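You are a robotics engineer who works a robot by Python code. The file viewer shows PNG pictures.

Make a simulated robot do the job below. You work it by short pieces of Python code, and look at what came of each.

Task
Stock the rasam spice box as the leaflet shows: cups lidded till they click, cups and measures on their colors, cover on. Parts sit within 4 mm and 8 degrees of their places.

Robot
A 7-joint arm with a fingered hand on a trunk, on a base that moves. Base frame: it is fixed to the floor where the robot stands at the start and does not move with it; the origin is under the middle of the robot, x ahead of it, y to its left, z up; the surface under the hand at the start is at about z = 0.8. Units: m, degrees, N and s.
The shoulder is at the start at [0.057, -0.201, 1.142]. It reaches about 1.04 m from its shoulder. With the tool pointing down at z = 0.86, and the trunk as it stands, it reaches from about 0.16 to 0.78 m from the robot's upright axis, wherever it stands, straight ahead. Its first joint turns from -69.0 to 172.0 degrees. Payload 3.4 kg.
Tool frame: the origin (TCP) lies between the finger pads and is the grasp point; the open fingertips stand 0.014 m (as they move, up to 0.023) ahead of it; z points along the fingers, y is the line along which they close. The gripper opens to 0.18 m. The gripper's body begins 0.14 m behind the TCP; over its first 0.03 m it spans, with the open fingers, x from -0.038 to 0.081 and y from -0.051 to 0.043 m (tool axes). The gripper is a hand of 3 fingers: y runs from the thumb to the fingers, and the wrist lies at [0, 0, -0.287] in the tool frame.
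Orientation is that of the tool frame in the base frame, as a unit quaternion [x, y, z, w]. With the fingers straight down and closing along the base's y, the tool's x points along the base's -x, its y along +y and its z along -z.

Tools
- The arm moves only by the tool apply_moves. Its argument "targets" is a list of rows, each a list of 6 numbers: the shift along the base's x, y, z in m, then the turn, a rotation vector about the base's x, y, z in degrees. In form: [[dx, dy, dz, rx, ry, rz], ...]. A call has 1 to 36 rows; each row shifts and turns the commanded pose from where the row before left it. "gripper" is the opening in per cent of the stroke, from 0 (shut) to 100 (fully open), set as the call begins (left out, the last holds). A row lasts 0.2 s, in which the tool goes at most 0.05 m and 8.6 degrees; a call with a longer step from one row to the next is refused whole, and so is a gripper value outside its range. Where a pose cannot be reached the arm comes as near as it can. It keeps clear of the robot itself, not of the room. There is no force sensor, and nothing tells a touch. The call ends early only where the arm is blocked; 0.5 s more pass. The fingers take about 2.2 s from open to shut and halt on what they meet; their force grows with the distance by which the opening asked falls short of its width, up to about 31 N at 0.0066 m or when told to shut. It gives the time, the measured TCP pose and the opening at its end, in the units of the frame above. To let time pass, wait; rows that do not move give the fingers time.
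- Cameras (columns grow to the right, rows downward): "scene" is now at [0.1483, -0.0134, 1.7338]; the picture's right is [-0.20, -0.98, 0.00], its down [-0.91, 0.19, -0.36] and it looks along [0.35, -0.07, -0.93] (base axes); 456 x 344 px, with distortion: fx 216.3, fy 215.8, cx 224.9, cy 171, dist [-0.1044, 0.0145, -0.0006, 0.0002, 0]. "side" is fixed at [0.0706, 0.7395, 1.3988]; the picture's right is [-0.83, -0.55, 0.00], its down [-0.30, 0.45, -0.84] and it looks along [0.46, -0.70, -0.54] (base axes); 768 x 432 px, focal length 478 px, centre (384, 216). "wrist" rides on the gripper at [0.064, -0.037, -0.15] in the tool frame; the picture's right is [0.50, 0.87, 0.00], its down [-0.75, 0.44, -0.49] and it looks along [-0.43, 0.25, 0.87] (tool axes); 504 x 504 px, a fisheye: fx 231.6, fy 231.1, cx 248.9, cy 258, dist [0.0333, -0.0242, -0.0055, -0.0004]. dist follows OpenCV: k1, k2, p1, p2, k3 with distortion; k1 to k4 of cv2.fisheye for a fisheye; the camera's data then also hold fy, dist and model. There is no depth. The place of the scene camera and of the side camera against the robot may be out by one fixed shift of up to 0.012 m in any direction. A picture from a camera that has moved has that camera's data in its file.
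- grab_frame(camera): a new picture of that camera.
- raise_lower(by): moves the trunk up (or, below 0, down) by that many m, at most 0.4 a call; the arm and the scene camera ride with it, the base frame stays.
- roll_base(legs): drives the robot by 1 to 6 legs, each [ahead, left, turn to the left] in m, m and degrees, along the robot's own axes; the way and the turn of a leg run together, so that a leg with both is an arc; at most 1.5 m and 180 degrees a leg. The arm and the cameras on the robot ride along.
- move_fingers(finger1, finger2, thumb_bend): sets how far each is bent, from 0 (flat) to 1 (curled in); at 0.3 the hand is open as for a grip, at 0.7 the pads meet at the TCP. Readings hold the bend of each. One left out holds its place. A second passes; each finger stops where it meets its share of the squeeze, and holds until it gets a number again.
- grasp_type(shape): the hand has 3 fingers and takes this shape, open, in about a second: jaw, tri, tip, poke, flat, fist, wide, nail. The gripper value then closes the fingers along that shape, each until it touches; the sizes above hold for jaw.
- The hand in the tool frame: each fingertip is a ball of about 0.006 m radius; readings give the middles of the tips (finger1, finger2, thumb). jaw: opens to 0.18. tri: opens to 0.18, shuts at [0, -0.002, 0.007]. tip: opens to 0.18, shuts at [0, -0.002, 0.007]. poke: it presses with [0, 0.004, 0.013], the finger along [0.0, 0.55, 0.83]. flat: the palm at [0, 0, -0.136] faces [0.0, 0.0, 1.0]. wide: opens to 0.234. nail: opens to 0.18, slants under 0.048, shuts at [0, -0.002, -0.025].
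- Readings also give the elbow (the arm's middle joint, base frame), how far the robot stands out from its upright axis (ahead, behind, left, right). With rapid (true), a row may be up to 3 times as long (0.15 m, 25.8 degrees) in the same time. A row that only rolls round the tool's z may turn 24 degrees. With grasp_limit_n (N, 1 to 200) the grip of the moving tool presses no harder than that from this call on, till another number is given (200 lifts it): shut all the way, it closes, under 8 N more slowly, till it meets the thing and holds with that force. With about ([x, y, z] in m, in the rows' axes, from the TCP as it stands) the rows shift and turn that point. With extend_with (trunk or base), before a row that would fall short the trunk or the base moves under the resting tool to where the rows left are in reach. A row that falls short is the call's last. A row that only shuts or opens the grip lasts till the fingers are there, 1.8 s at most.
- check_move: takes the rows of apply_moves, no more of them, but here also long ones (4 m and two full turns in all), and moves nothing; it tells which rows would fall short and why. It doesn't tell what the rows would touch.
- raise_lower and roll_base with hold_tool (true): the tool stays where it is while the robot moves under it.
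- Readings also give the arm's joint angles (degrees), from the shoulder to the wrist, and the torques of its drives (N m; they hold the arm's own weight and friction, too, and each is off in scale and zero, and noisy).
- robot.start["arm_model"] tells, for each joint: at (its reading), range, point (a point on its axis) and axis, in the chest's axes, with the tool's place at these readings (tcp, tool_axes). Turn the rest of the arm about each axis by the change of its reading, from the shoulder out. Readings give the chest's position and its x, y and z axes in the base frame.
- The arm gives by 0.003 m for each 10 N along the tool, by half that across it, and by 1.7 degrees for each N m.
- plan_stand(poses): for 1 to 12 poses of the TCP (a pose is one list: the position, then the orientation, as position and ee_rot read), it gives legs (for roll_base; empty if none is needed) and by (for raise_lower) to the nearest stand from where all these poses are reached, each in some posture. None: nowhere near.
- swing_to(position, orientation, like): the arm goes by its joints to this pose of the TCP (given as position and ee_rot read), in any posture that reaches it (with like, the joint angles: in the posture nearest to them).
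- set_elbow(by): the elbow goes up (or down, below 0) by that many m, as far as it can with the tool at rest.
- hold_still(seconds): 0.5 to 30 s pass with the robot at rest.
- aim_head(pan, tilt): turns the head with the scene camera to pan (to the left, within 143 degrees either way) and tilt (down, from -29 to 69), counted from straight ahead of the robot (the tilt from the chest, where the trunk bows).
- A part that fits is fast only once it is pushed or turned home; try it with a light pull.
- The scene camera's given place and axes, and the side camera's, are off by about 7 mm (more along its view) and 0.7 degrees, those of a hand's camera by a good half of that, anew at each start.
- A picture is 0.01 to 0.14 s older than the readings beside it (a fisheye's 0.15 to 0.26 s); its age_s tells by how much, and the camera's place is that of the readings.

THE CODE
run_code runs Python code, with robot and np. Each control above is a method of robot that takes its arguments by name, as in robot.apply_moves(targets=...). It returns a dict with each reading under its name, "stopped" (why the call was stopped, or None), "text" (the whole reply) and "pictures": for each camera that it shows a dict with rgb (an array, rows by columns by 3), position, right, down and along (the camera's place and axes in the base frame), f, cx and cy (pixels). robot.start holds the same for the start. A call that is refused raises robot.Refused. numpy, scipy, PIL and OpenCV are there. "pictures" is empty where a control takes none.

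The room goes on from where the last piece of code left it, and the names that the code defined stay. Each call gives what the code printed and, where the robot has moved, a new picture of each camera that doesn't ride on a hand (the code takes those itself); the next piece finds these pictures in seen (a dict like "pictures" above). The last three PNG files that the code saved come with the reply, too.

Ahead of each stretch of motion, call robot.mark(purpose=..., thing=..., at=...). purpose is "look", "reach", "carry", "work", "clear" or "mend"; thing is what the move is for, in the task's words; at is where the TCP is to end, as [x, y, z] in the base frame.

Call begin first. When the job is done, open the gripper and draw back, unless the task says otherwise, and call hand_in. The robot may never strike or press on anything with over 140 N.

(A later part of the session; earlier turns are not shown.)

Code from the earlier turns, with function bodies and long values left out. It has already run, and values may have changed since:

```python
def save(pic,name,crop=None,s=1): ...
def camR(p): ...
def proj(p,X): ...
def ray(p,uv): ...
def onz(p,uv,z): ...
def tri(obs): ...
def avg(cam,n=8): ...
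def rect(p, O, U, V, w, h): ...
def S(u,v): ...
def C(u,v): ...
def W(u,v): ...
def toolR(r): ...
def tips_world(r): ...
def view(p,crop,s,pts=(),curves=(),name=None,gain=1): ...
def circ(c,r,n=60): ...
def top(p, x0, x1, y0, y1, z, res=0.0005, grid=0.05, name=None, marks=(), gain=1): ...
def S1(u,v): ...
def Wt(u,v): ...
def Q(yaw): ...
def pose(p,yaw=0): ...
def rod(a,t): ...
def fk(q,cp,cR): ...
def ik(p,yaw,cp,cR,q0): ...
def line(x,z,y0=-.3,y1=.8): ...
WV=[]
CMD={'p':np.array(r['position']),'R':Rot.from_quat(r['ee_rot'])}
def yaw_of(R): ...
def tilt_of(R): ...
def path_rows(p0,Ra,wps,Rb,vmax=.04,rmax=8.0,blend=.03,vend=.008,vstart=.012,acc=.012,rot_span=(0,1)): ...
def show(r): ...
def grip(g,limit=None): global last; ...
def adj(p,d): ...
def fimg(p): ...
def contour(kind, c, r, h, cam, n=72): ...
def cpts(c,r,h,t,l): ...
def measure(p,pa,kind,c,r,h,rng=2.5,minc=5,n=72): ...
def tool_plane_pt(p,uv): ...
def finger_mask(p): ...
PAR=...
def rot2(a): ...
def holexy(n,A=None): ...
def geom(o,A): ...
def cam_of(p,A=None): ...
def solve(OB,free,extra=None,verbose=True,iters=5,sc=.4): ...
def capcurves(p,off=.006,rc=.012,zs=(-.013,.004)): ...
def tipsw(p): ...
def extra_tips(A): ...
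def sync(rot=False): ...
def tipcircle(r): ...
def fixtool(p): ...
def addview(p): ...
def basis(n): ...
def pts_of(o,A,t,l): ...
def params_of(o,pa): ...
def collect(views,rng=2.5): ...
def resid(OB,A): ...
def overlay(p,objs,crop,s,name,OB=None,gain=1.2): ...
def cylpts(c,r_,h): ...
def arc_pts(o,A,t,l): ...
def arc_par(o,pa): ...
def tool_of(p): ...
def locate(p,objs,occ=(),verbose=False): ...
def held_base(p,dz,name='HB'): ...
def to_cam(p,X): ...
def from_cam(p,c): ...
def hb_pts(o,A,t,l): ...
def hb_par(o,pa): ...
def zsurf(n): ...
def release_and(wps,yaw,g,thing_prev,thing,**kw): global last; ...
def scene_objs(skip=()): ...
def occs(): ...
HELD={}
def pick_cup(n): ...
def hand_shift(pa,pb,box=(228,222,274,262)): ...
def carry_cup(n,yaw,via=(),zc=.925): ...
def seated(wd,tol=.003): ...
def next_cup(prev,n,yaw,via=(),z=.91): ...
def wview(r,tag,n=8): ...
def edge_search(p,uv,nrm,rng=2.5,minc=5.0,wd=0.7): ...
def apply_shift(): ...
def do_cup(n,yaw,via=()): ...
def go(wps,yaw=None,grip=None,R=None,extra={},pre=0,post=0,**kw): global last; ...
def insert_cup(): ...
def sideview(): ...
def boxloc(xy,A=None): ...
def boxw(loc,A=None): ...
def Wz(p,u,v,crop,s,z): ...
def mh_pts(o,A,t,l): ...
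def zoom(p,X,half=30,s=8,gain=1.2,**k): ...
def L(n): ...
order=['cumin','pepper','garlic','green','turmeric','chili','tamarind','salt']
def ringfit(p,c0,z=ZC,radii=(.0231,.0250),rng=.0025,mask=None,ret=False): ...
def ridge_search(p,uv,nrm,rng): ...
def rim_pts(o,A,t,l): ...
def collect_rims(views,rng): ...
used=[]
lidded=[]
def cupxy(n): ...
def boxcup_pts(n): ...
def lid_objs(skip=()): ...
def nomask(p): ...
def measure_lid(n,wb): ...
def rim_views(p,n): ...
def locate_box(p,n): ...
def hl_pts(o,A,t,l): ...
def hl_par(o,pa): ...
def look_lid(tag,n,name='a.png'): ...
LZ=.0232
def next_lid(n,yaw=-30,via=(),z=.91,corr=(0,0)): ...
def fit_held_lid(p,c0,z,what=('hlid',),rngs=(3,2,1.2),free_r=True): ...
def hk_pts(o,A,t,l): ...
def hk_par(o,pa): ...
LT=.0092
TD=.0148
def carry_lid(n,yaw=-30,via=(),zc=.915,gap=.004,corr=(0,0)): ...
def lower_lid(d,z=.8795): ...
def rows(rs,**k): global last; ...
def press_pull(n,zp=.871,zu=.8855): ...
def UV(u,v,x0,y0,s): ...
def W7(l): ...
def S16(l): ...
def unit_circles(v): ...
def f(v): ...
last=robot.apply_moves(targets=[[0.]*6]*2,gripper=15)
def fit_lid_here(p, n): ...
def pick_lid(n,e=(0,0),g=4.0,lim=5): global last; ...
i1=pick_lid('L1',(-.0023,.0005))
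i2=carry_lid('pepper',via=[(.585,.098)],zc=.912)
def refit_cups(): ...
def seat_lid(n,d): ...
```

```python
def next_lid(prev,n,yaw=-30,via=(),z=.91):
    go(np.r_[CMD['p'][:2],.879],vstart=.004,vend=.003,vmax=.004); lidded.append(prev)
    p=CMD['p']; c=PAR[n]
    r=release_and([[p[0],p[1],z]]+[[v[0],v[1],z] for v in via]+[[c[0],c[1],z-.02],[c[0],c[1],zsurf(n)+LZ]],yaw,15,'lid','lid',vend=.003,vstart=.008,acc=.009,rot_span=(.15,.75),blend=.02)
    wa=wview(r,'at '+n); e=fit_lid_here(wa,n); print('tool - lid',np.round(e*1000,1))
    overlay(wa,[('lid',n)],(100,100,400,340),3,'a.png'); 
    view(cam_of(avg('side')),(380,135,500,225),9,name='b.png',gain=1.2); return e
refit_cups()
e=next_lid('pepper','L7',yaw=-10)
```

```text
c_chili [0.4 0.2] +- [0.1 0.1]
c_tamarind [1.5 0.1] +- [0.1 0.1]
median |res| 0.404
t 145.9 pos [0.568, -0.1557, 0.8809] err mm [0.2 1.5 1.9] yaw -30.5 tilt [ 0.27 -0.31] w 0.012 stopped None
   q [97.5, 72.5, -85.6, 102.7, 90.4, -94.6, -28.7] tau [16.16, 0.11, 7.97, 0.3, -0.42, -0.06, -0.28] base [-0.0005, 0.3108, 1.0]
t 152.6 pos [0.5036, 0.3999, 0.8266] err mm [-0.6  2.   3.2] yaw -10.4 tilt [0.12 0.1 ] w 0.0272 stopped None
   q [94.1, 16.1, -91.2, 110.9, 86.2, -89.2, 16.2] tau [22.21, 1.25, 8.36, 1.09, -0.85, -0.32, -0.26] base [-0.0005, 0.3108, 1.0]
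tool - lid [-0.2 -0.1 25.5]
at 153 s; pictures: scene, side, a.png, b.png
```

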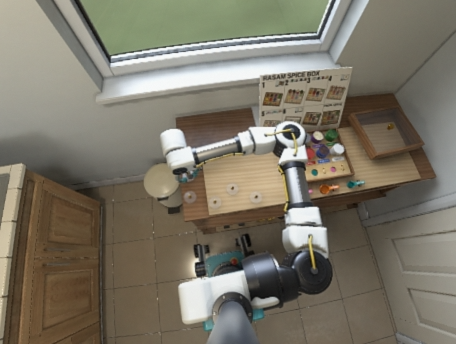

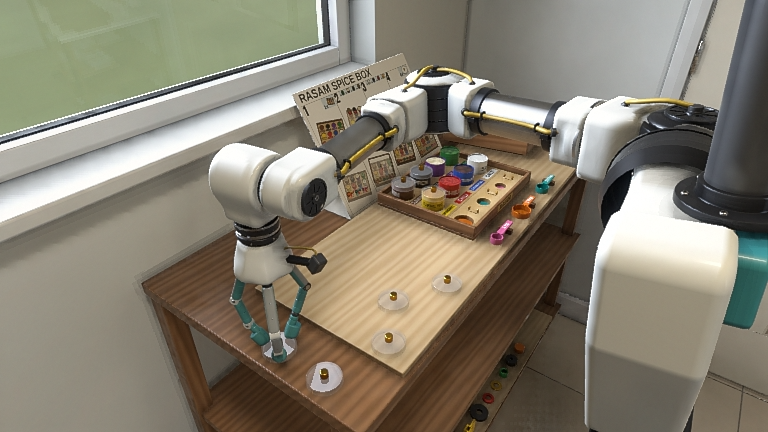

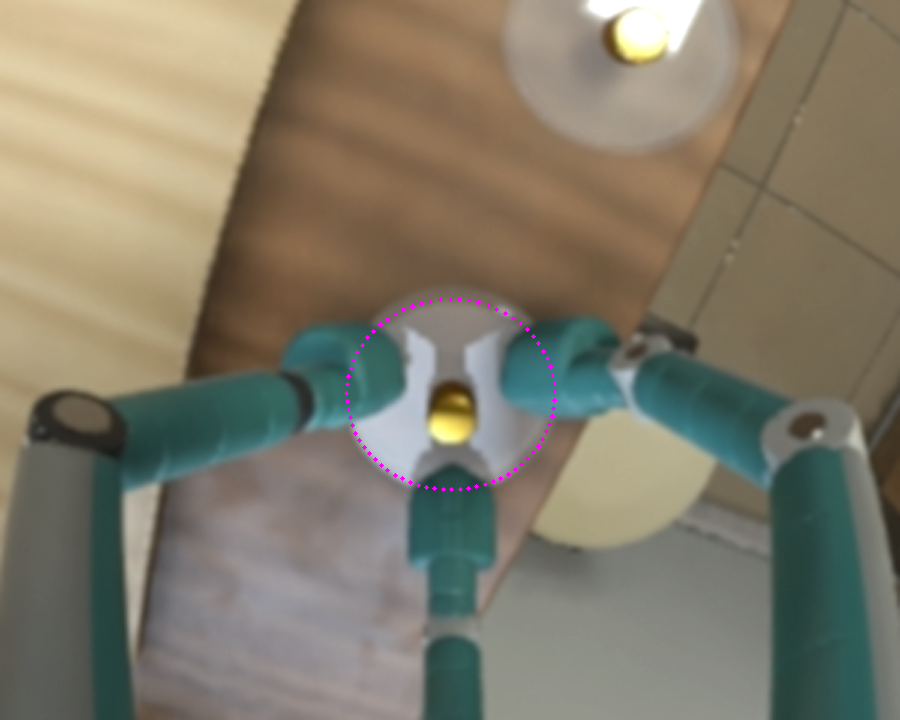

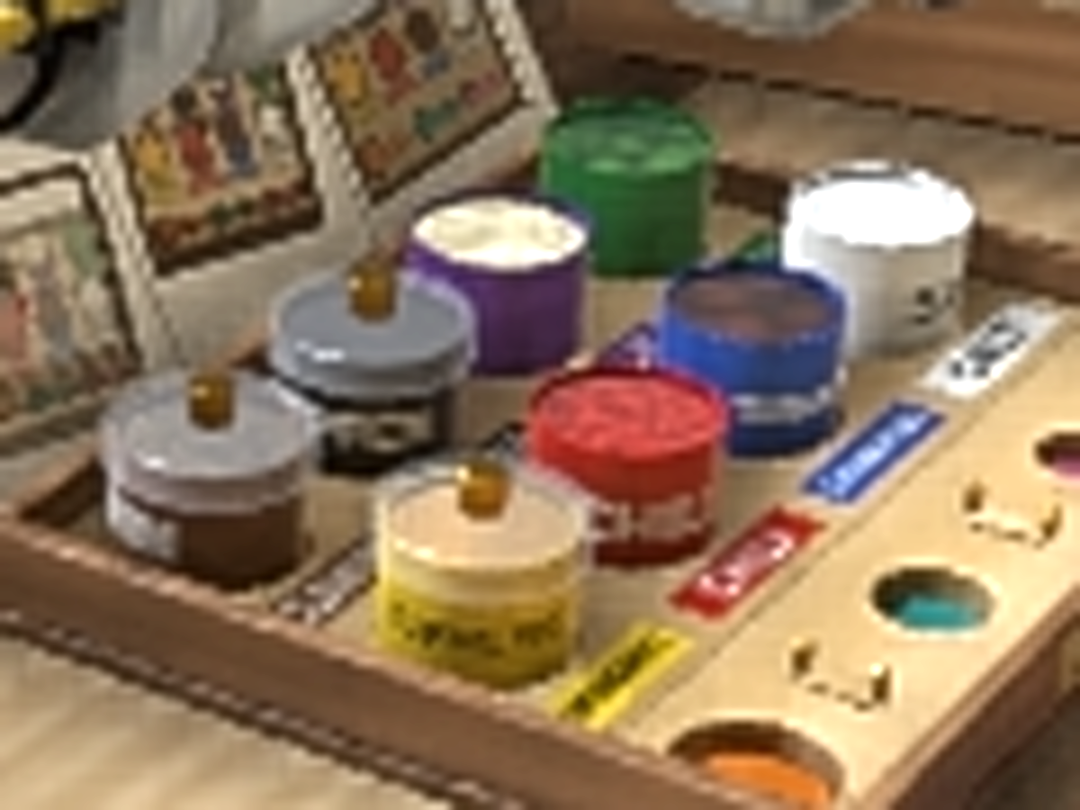

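```python
def pick_lid(n,e,g=4.0,lim=5):
    dz=-(e[2]-.0238) if e[2]>.0246 else 0
    rs=[[0,0,dz],[0,0,0]]
    if np.linalg.norm(e[:2])>.0015: rs=[[-e[0]*.85,-e[1]*.85,.0006],[0,0,dz-.0006]]
    if dz or len(rs[0])and rs[0][0]: rs=rs+[[0,0,0]]
    r=rows(rs,gripper=g,grasp_limit_n=lim)
    wb=wview(r,'grip '+n); tp,R=tool_of(wb)
    c,rad=tipcircle(r); X=tp+R@np.r_[c,0]; z=zsurf(n)+LT; print('   tips',r['fingertips'],'centre',np.round(c*1000,1),'r %.1f'%(rad*1000),'by tips',X[:2].round(4),'dz %.1f'%((tp[2]-z)*1000))
    z=tp[2]-TD
    q,O=fit_held_lid(wb,X,z,what=('hlid','hknob')); ctr=np.r_[PAR['HL'],z]; off=R.T@(ctr-tp); off[2]=TD
    HELD.clear(); HELD.update(lid=n,w=wb,off=off,rad=rad)
    if n not in used: used.append(n)
    return overlay(q,[('hlid',0),('hknob',0)],(196,186,306,281),6,None,O,gain=1.1)
def do_lid(L_,n,e,via=()):
    i1=pick_lid(L_,e)
    assert .0095<HELD['rad']<.0125
    i2=carry_lid(n,via=via,zc=.912); save(np.hstack([i1,i2]),'b.png'); print(last['fingertips'])
do_lid('L7','chili',e)
```

```text
t 153.8 pos [0.505, 0.3986, 0.8241] err mm [0.8 0.7 2.4] yaw -10.6 tilt [0.15 0.33] w 0.0143 stopped None
   q [93.9, 16.2, -91.2, 110.7, 86.1, -89.0, 15.9] tau [22.07, -0.06, 6.4, 1.14, -0.37, -0.59, -0.22] base [-0.0006, 0.3108, 1.0]
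   tips [[0.0097, 0.0055, 0.0058], [-0.0072, 0.005, 0.0059], [0.0004, -0.0124, 0.0065]] centre [ 1.5 -1.6] r 10.9 by tips [0.5041 0.3972] dz 14.5
   hlid [array([0.5061, 0.3964]), array([0.0268])] n 44 med 0.18
   hknob [array([0.5062, 0.3965])] n 26 med 0.26
t 158.5 pos [0.4889, -0.154, 0.8889] err mm [-1.1 -1.6 -2.1] yaw -30.3 tilt [ 0.07 -0.61] w 0.0121 stopped None
   q [93.7, 83.0, -81.0, 117.5, 91.5, -95.7, -24.3] tau [12.68, 1.78, 8.72, 0.83, -0.91, -0.16, -0.24] base [-0.0005, 0.3108, 1.0]
view [-0.4 -0.2  0.7 -0.1  1.1 -0.8] n 349 med 0.19
   hlid [array([ 0.4882, -0.155 ]), array([0.0268])] n 40 med 0.22
   hknob [array([ 0.4887, -0.1545])] n 28 med 0.11
true-cmd [-0.4 -1.1 -3.2] tips r 10.8 gap 0.8
delta by table [0.5 1.2] tips [1.5 0.1] disc [1.3 0.5] knob [ 0.8 -0.1]
[[0.0093, 0.005, 0.0071], [-0.0081, 0.0044, 0.0076], [-0.0001, -0.0124, 0.0069]]
at 159 s; pictures: scene, side, a.png, b.png
```

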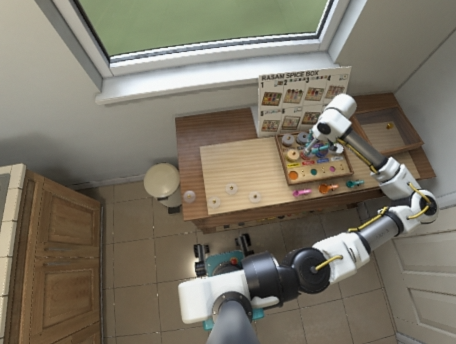

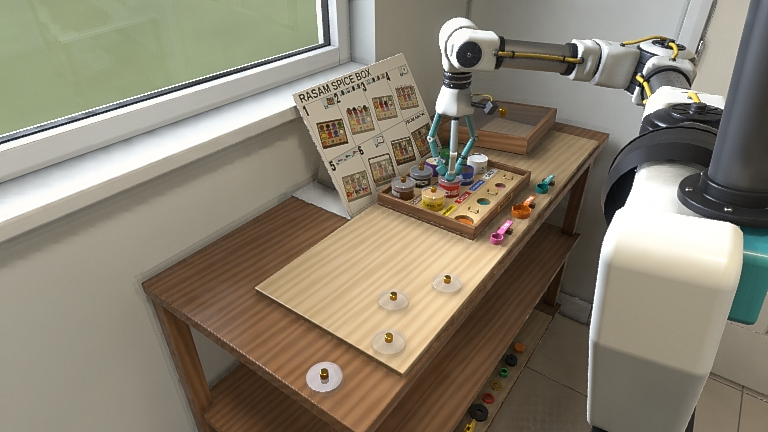

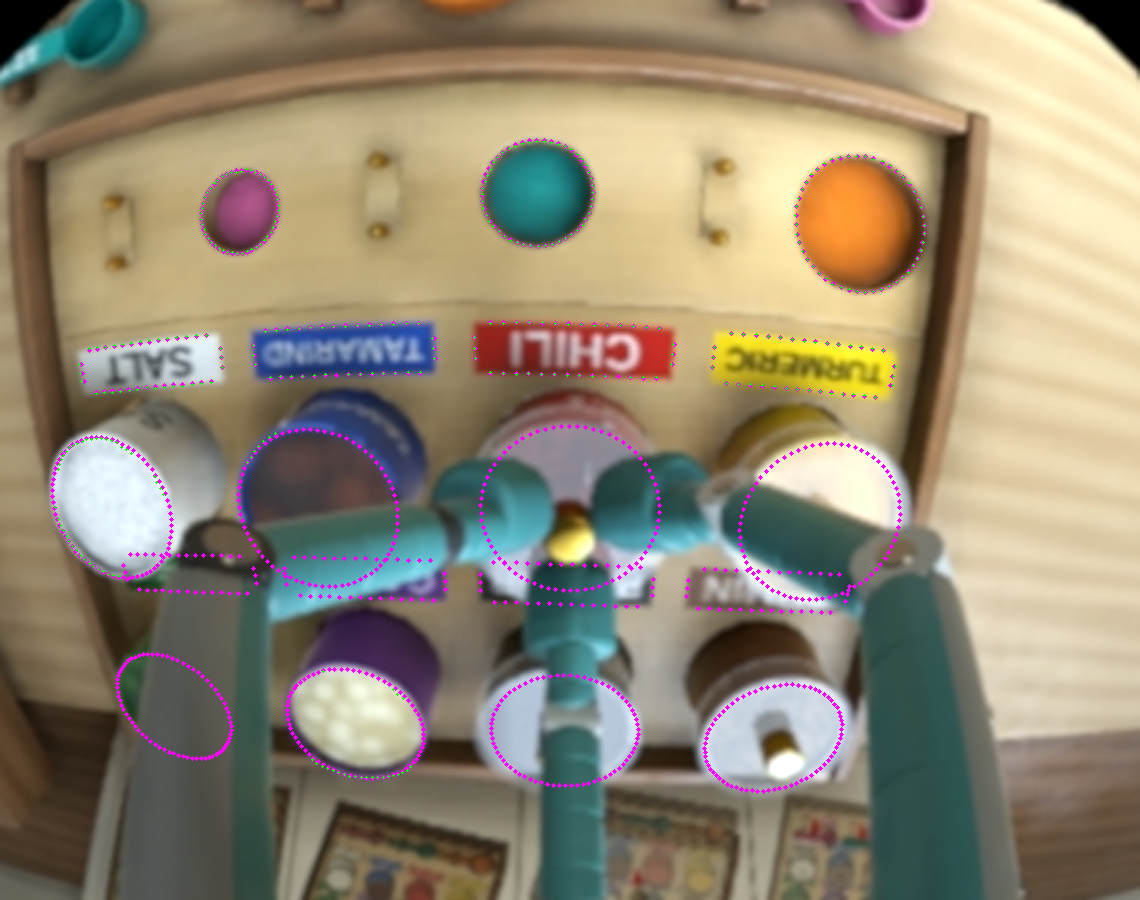

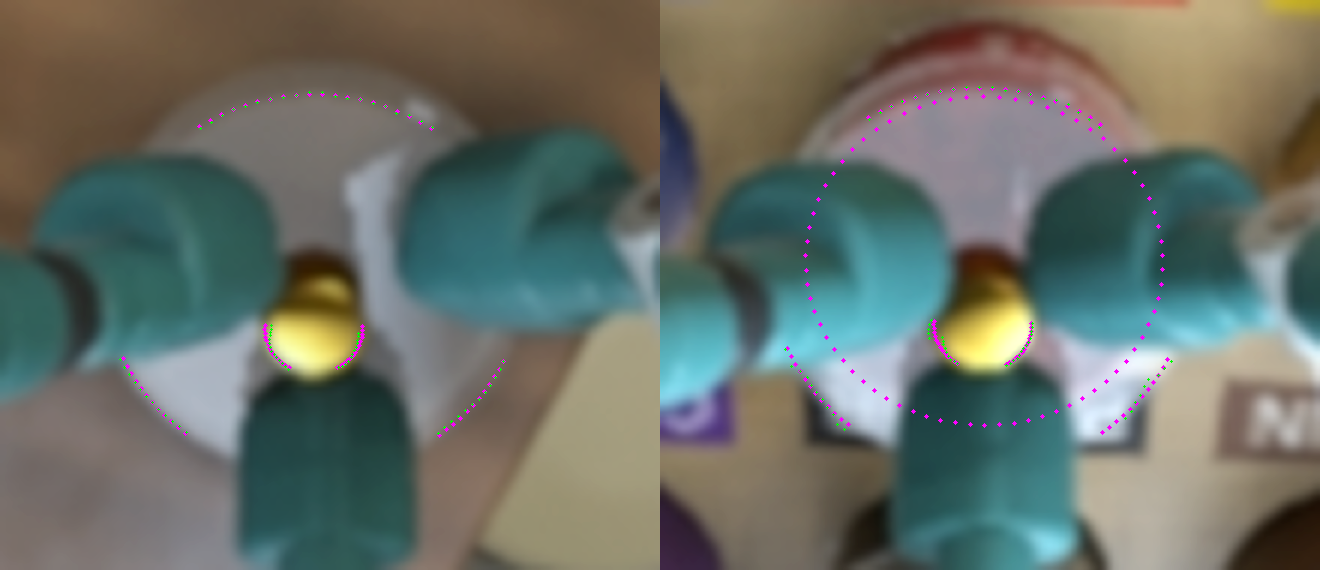

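```python
ZS=.8798
def seat_lid(n,d):
    ze=float(np.clip(HELD['zerr']*.7,-.003,.002)); HELD['ze']=ze
    lower_lid(d,z=ZS-ze-.0008)
    w=wview(last,'lid on '+n); locate_box(w,n); z=tool_of(w)[0][2]; print('z after lowering %.4f'%z)
    if z<.8813: press_pull(n,zp=ZS-ze-.008,zu=ZS-ze+.0058); return True
    look_lid('lid on',n); return False
def next_lid(prev,n,yaw=-30,via=(),z=.91):
    go(np.r_[CMD['p'][:2],ZS-HELD['ze']-.0005],vstart=.004,vend=.003,vmax=.004); lidded.append(prev)
    p=CMD['p']; c=PAR[n]
    r=release_and([[p[0],p[1],z]]+[[v[0],v[1],z] for v in via]+[[c[0],c[1],z-.02],[c[0],c[1],zsurf(n)+LZ]],yaw,15,'lid','lid',vend=.003,vstart=.008,acc=.009,rot_span=(.15,.75),blend=.02)
    wa=wview(r,'at '+n); e=fit_lid_here(wa,n); print('tool - lid',np.round(e*1000,1))
    overlay(wa,[('lid',n)],(100,100,400,340),3,'a.png'); 
    view(cam_of(avg('side')),(380,135,500,225),9,name='b.png',gain=1.2); return e
ok=seat_lid('chili',(.0013,.0003))
```

```text
t 159.6 pos [0.4911, -0.1528, 0.8813] err mm [-0.2 -0.7  0. ] yaw -30.3 tilt [ 0.07 -0.61] w 0.0134 stopped None
   q [92.9, 82.8, -81.3, 117.4, 90.9, -94.7, -24.4] tau [11.84, 2.69, 7.21, 0.05, -0.8, -0.23, -0.22] base [-0.0005, 0.3108, 1.0]
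view [ 0.5 -0.4 -0.6 -0.7  0.8  0. ] n 346 med 0.20
z after lowering 0.8809
t 160.5 pos [0.4912, -0.1525, 0.88] err mm [-0.1 -0.4  5.9] yaw -30.4 tilt [ 0.43 -0.59] w 0.0154 stopped None
   q [92.4, 82.8, -81.3, 117.3, 90.4, -94.1, -24.4] tau [6.1, 1.53, 3.09, 0.22, 0.12, 0.22, -0.31] base [-0.0005, 0.3108, 1.0]
view [-0.2 -0.8 -0.3 -2.   0.6 -0.4] n 348 med 0.19
pressed z 0.8784 [[0.0095, 0.0039, 0.0062], [-0.0066, 0.003, 0.005], [-0.0001, -0.0129, 0.0059]]
t 162.4 pos [0.491, -0.1507, 0.8871] err mm [-0.3  1.4 -0.8] yaw -30.4 tilt [-0.01 -0.47] w 0.0131 stopped None
   q [92.9, 82.6, -80.5, 117.4, 91.3, -95.5, -24.1] tau [14.65, 1.62, 8.96, 1.0, -0.76, -0.39, -0.07] base [-0.0005, 0.3108, 1.0]
view [-0.6 -1.1  2.1 -1.2  0.9 -0.8] n 341 med 0.18
pulled z 0.8843 [[0.0097, 0.0051, 0.006], [-0.0081, 0.0035, 0.0068], [-0.0003, -0.0123, 0.0062]]
at 162 s; pictures: scene, side, a.png
```

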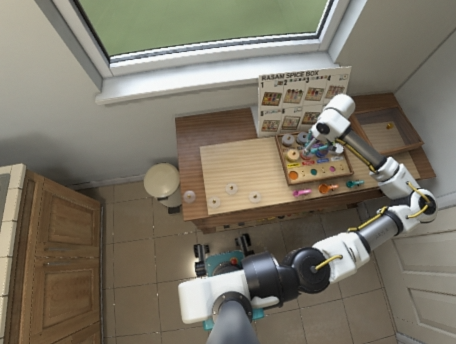

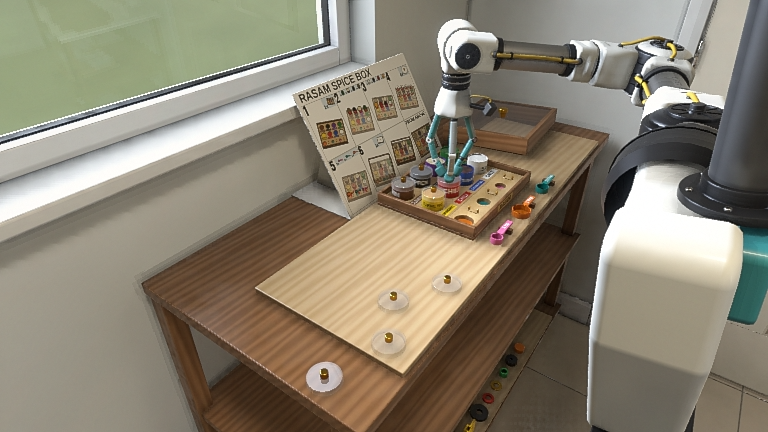

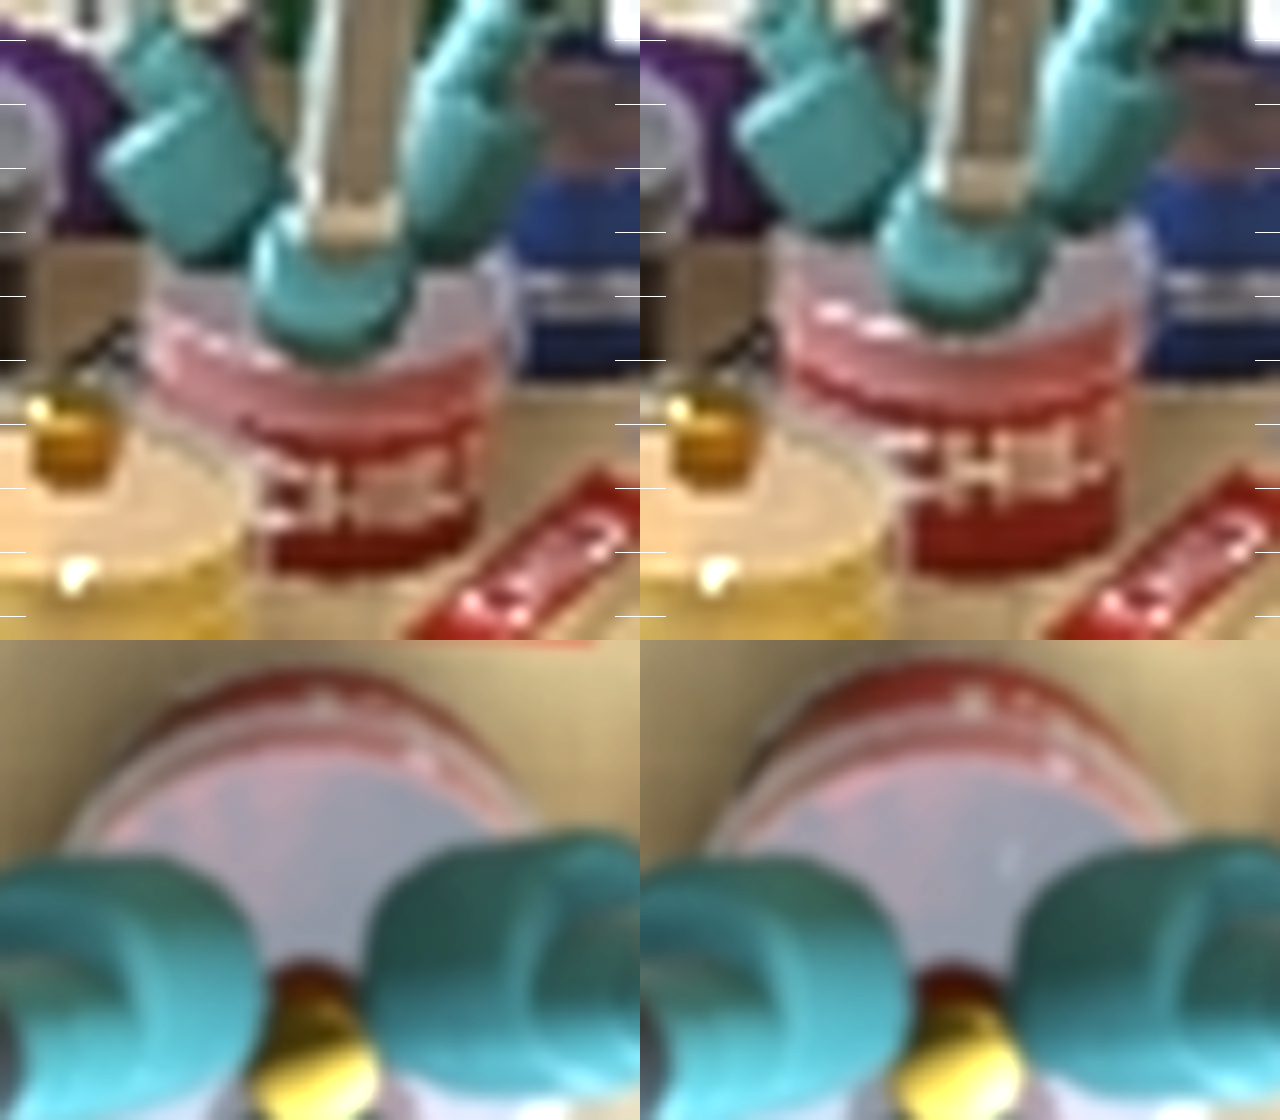

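```python
e=next_lid('chili','L8',yaw=-10,via=[(.485,.17)])
```

```text
t 163.1 pos [0.49, -0.1498, 0.8815] err mm [-1.3  2.3 -0.1] yaw -30.3 tilt [ 0.1 -0.5] w 0.0132 stopped None
   q [92.4, 82.7, -80.7, 117.6, 90.9, -94.8, -24.0] tau [12.33, 2.12, 7.87, 0.95, -0.66, -0.01, -0.29] base [-0.0005, 0.3108, 1.0]
t 169.3 pos [0.4047, 0.4061, 0.8263] err mm [0.4 1.8 2.9] yaw -10.1 tilt [ 0.31 -0.37] w 0.0262 stopped None
   q [94.7, 15.3, -92.4, 126.1, 86.1, -89.5, 31.8] tau [20.15, 0.88, 7.34, 0.68, -0.78, -0.16, -0.29] base [-0.0005, 0.3107, 1.0]
tool - lid [ 1.9  1.4 24.9]
at 169 s; pictures: scene, side, a.png, b.png
```

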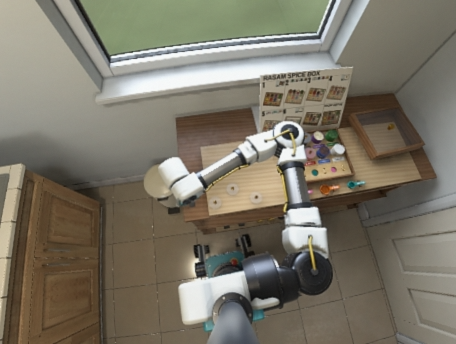

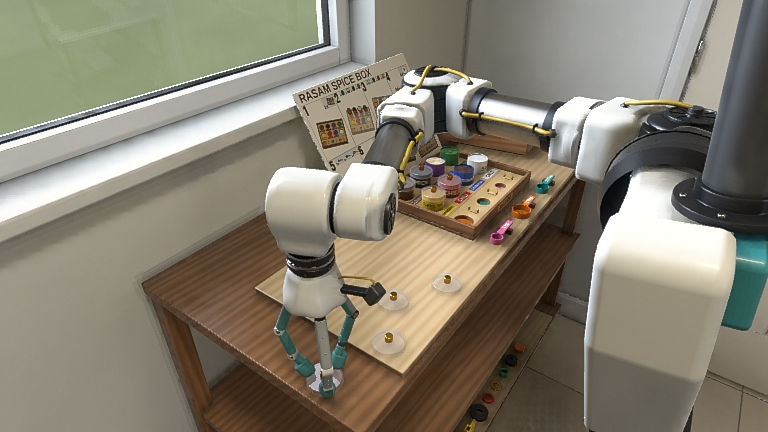

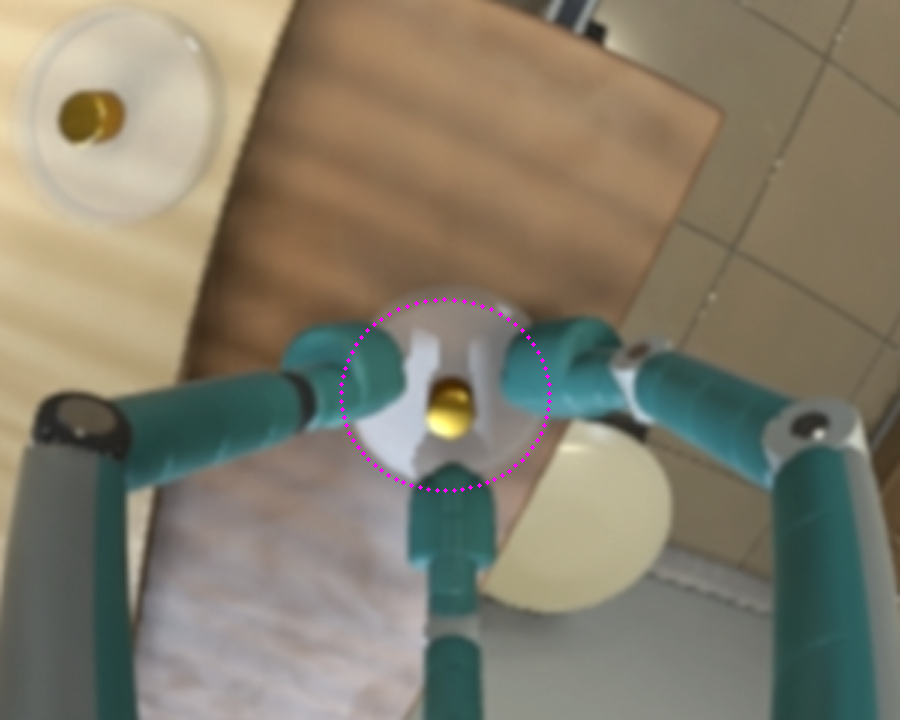

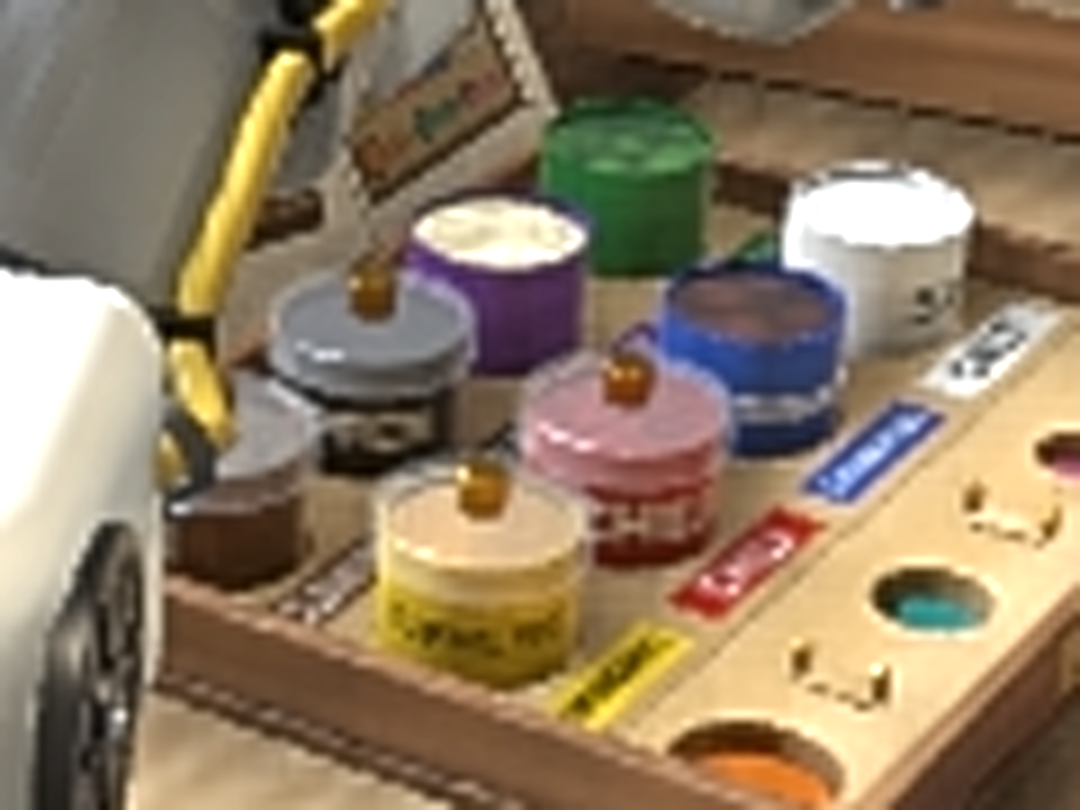

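```python
do_lid('L8','garlic',np.array([e[0],e[1],.024]),via=[(.485,.17)])
```

```text
t 171.3 pos [0.4023, 0.4048, 0.8255] err mm [-0.4  1.7  2.1] yaw -10.1 tilt [ 0.32 -0.26] w 0.0117 stopped None
   q [94.7, 15.6, -92.5, 126.5, 85.8, -89.4, 32.0] tau [20.0, 1.91, 7.47, 1.06, -0.56, -0.47, -0.27] base [-0.0005, 0.3108, 1.0]
   tips [[0.0096, 0.005, 0.0069], [-0.0107, 0.0056, 0.0071], [0.0005, -0.0105, 0.0056]] centre [-0.7  0.6] r 11.2 by tips [0.4033 0.4045] dz 14.1
   hlid [array([0.4037, 0.4046]), array([0.0269])] n 42 med 0.12
   hknob [array([0.4046, 0.4052])] n 26 med 0.15
t 177.0 pos [0.5665, -0.2277, 0.8895] err mm [ 0.9  0.6 -1.5] yaw -30.3 tilt [ 0.13 -0.39] w 0.0123 stopped None
   q [97.4, 74.4, -84.4, 94.4, 89.7, -95.8, -39.1] tau [17.77, -0.05, 9.26, 0.49, -0.66, -0.33, -0.27] base [-0.0005, 0.3108, 1.0]
view [ 0.1 -2.   0.7 -0.1  0.8 -0.9] n 465 med 0.18
   hlid [array([ 0.5685, -0.2284]), array([0.0272])] n 42 med 0.21
   hknob [array([ 0.5691, -0.2281])] n 28 med 0.29
true-cmd [ 1.1  0.1 -3.7] tips r 11.1 gap 0.3
delta by table [-1.1  0.1] tips [-0.8  0.3] disc [-1.7  0.3] knob [-2.2  0. ]
[[0.0094, 0.0046, 0.0062], [-0.0107, 0.0056, 0.0071], [0.0005, -0.0105, 0.0056]]
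at 177 s; pictures: scene, side, a.png, b.png
```

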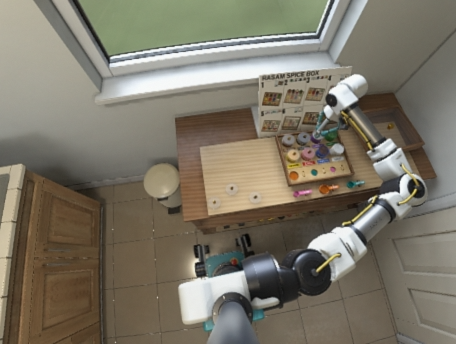

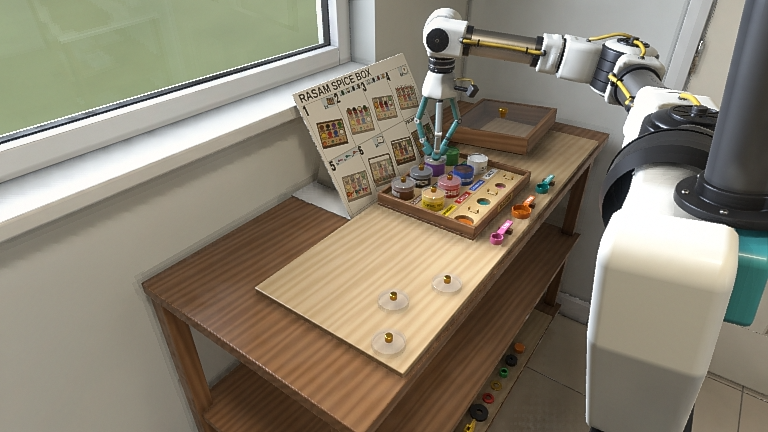

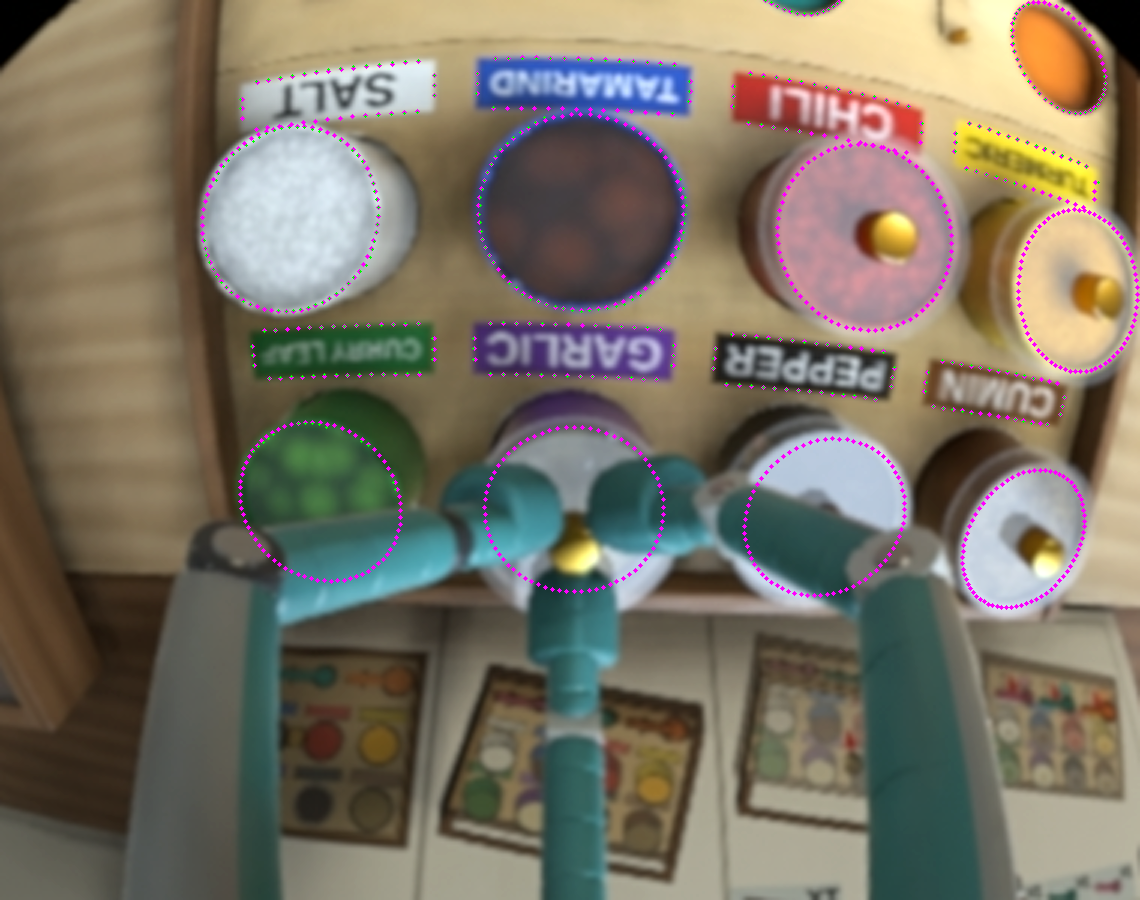

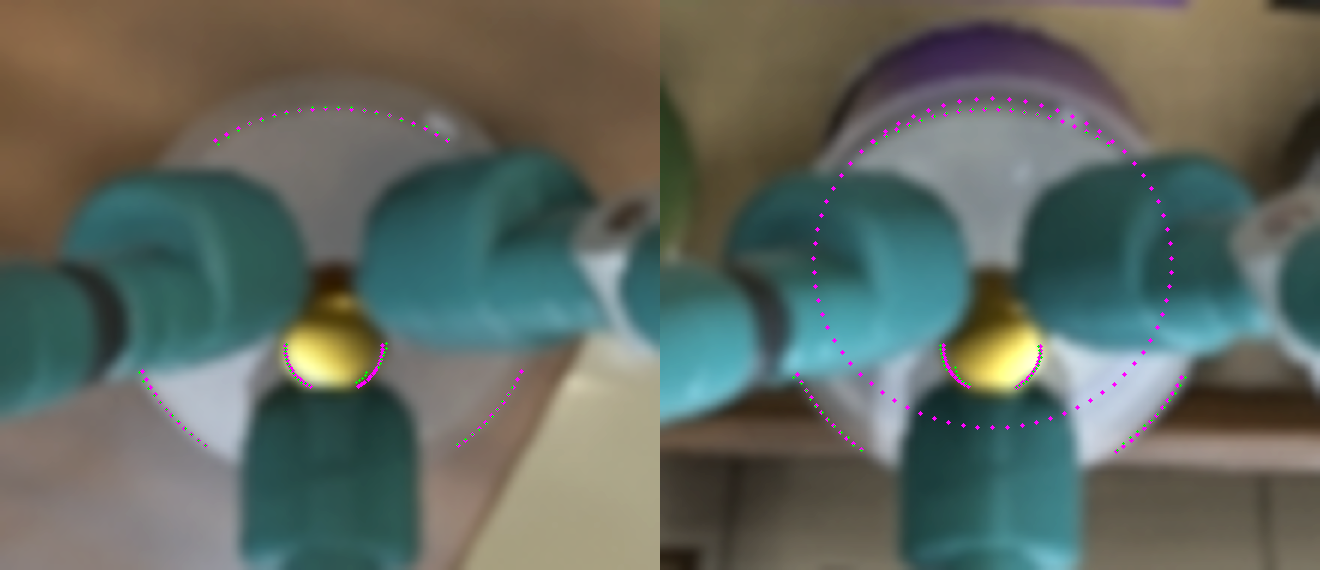

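```python
ok=seat_lid('garlic',(-.001,.0002))
```

```text
t 178.0 pos [0.5646, -0.227, 0.881] err mm [ 0.   1.1 -0.6] yaw -30.1 tilt [ 0.13 -0.39] w 0.0124 stopped None
   q [96.5, 74.9, -84.5, 95.1, 89.4, -94.8, -38.9] tau [15.77, 0.62, 8.24, 0.76, -0.73, -0.19, -0.33] base [-0.0005, 0.3108, 1.0]
view [ 1.3  0.4 -0.4  0.6 -0.2 -1.5] n 465 med 0.12
z after lowering 0.8827
view [ 1.3  0.4 -0.4  0.6 -0.2 -1.5] n 466 med 0.12
tool [ 0.5645 -0.2283  0.8827] true-cmd [-0.1 -0.2  1.1] tips [[0.0094, 0.0046, 0.0062], [-0.0107, 0.0056, 0.0071], [0.0005, -0.0105, 0.0056]]
at 178 s; pictures: scene, side, a.png
```

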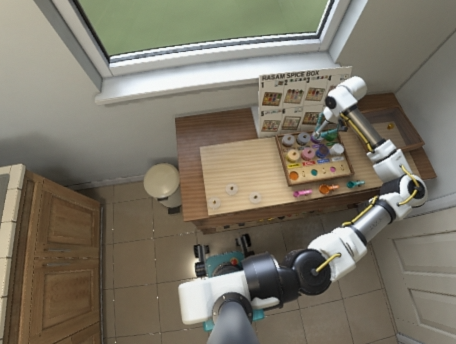

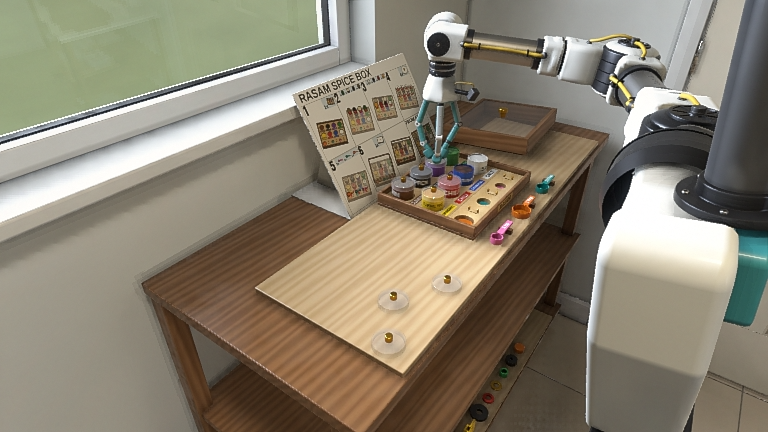

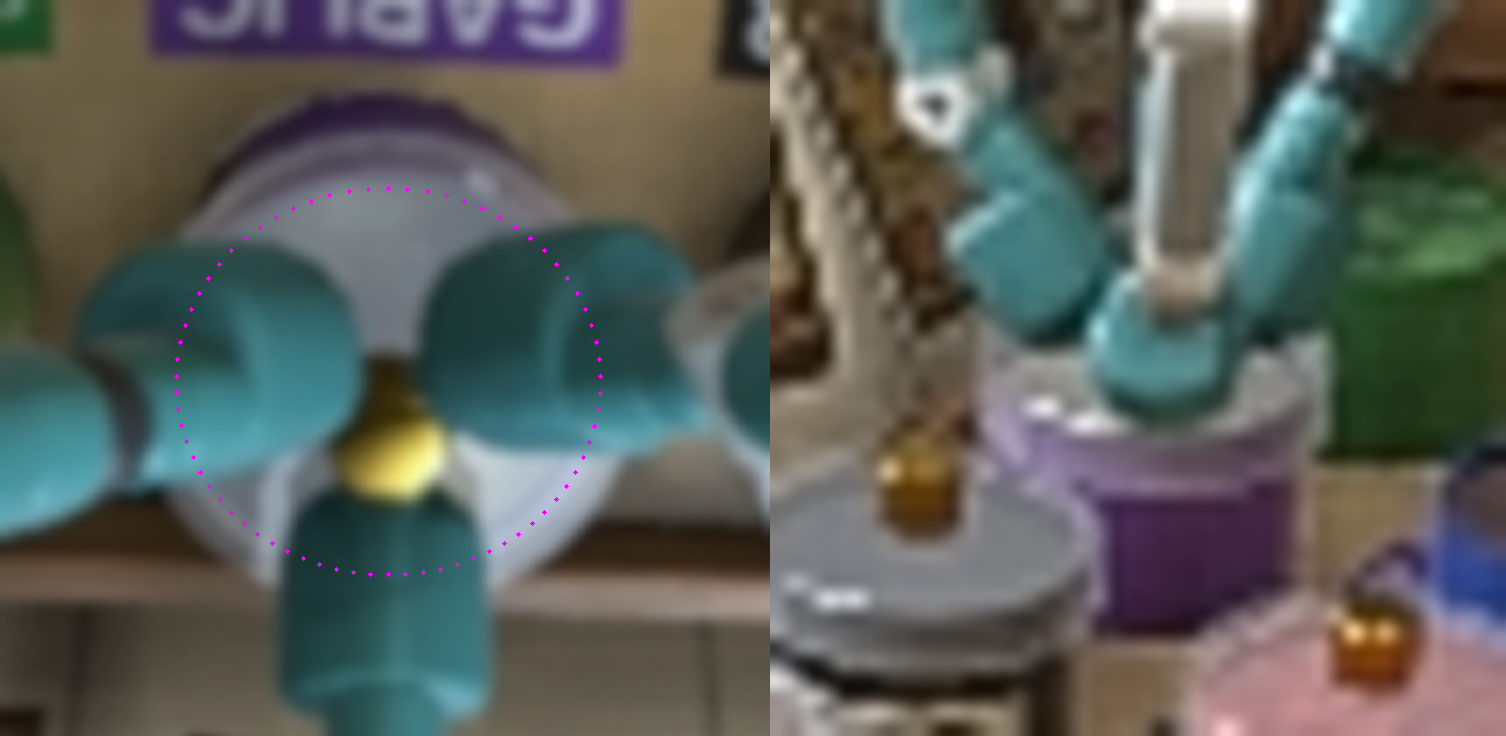

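```python
HELD['ze']=-.001
press_pull('garlic',zp=.8725,zu=.8868)
a=view(HELD['wp'],(196,186,306,286),7,gain=1.4); b_=view(HELD['wu'],(196,186,306,286),7,gain=1.4); save(np.hstack([a,b_]),'b.png')
```

```text
t 178.9 pos [0.5643, -0.2272, 0.8803] err mm [-0.3  0.9  7.8] yaw -30.1 tilt [ 0.6 -0.4] w 0.0132 stopped None
   q [96.0, 74.9, -84.4, 94.7, 89.2, -94.1, -39.2] tau [9.15, -0.12, 2.69, 0.29, 0.11, -0.1, -0.27] base [-0.0005, 0.3108, 1.0]
view [ 0.2 -0.7  0.8  0.5  1.1 -0.3] n 457 med 0.11
pressed z 0.8792 [[0.0094, 0.0046, 0.0062], [-0.0108, 0.0058, 0.0062], [0.0005, -0.0105, 0.0056]]
t 180.0 pos [0.5627, -0.2275, 0.8853] err mm [-1.9  0.6 -1.5] yaw -30.1 tilt [-0.01 -0.47] w 0.0124 stopped None
   q [96.4, 74.9, -83.8, 94.9, 89.5, -95.5, -39.0] tau [17.52, 0.48, 9.65, 0.54, -0.92, -0.25, -0.33] base [-0.0004, 0.3107, 1.0]
view [-0.3  0.2  0.7  1.1  1.5 -1.1] n 470 med 0.19
pulled z 0.8833 [[0.0087, 0.0063, 0.0061], [-0.0096, 0.0063, 0.0073], [0.0005, -0.0105, 0.0056]]
at 180 s; pictures: scene, side, a.png, b.png
```

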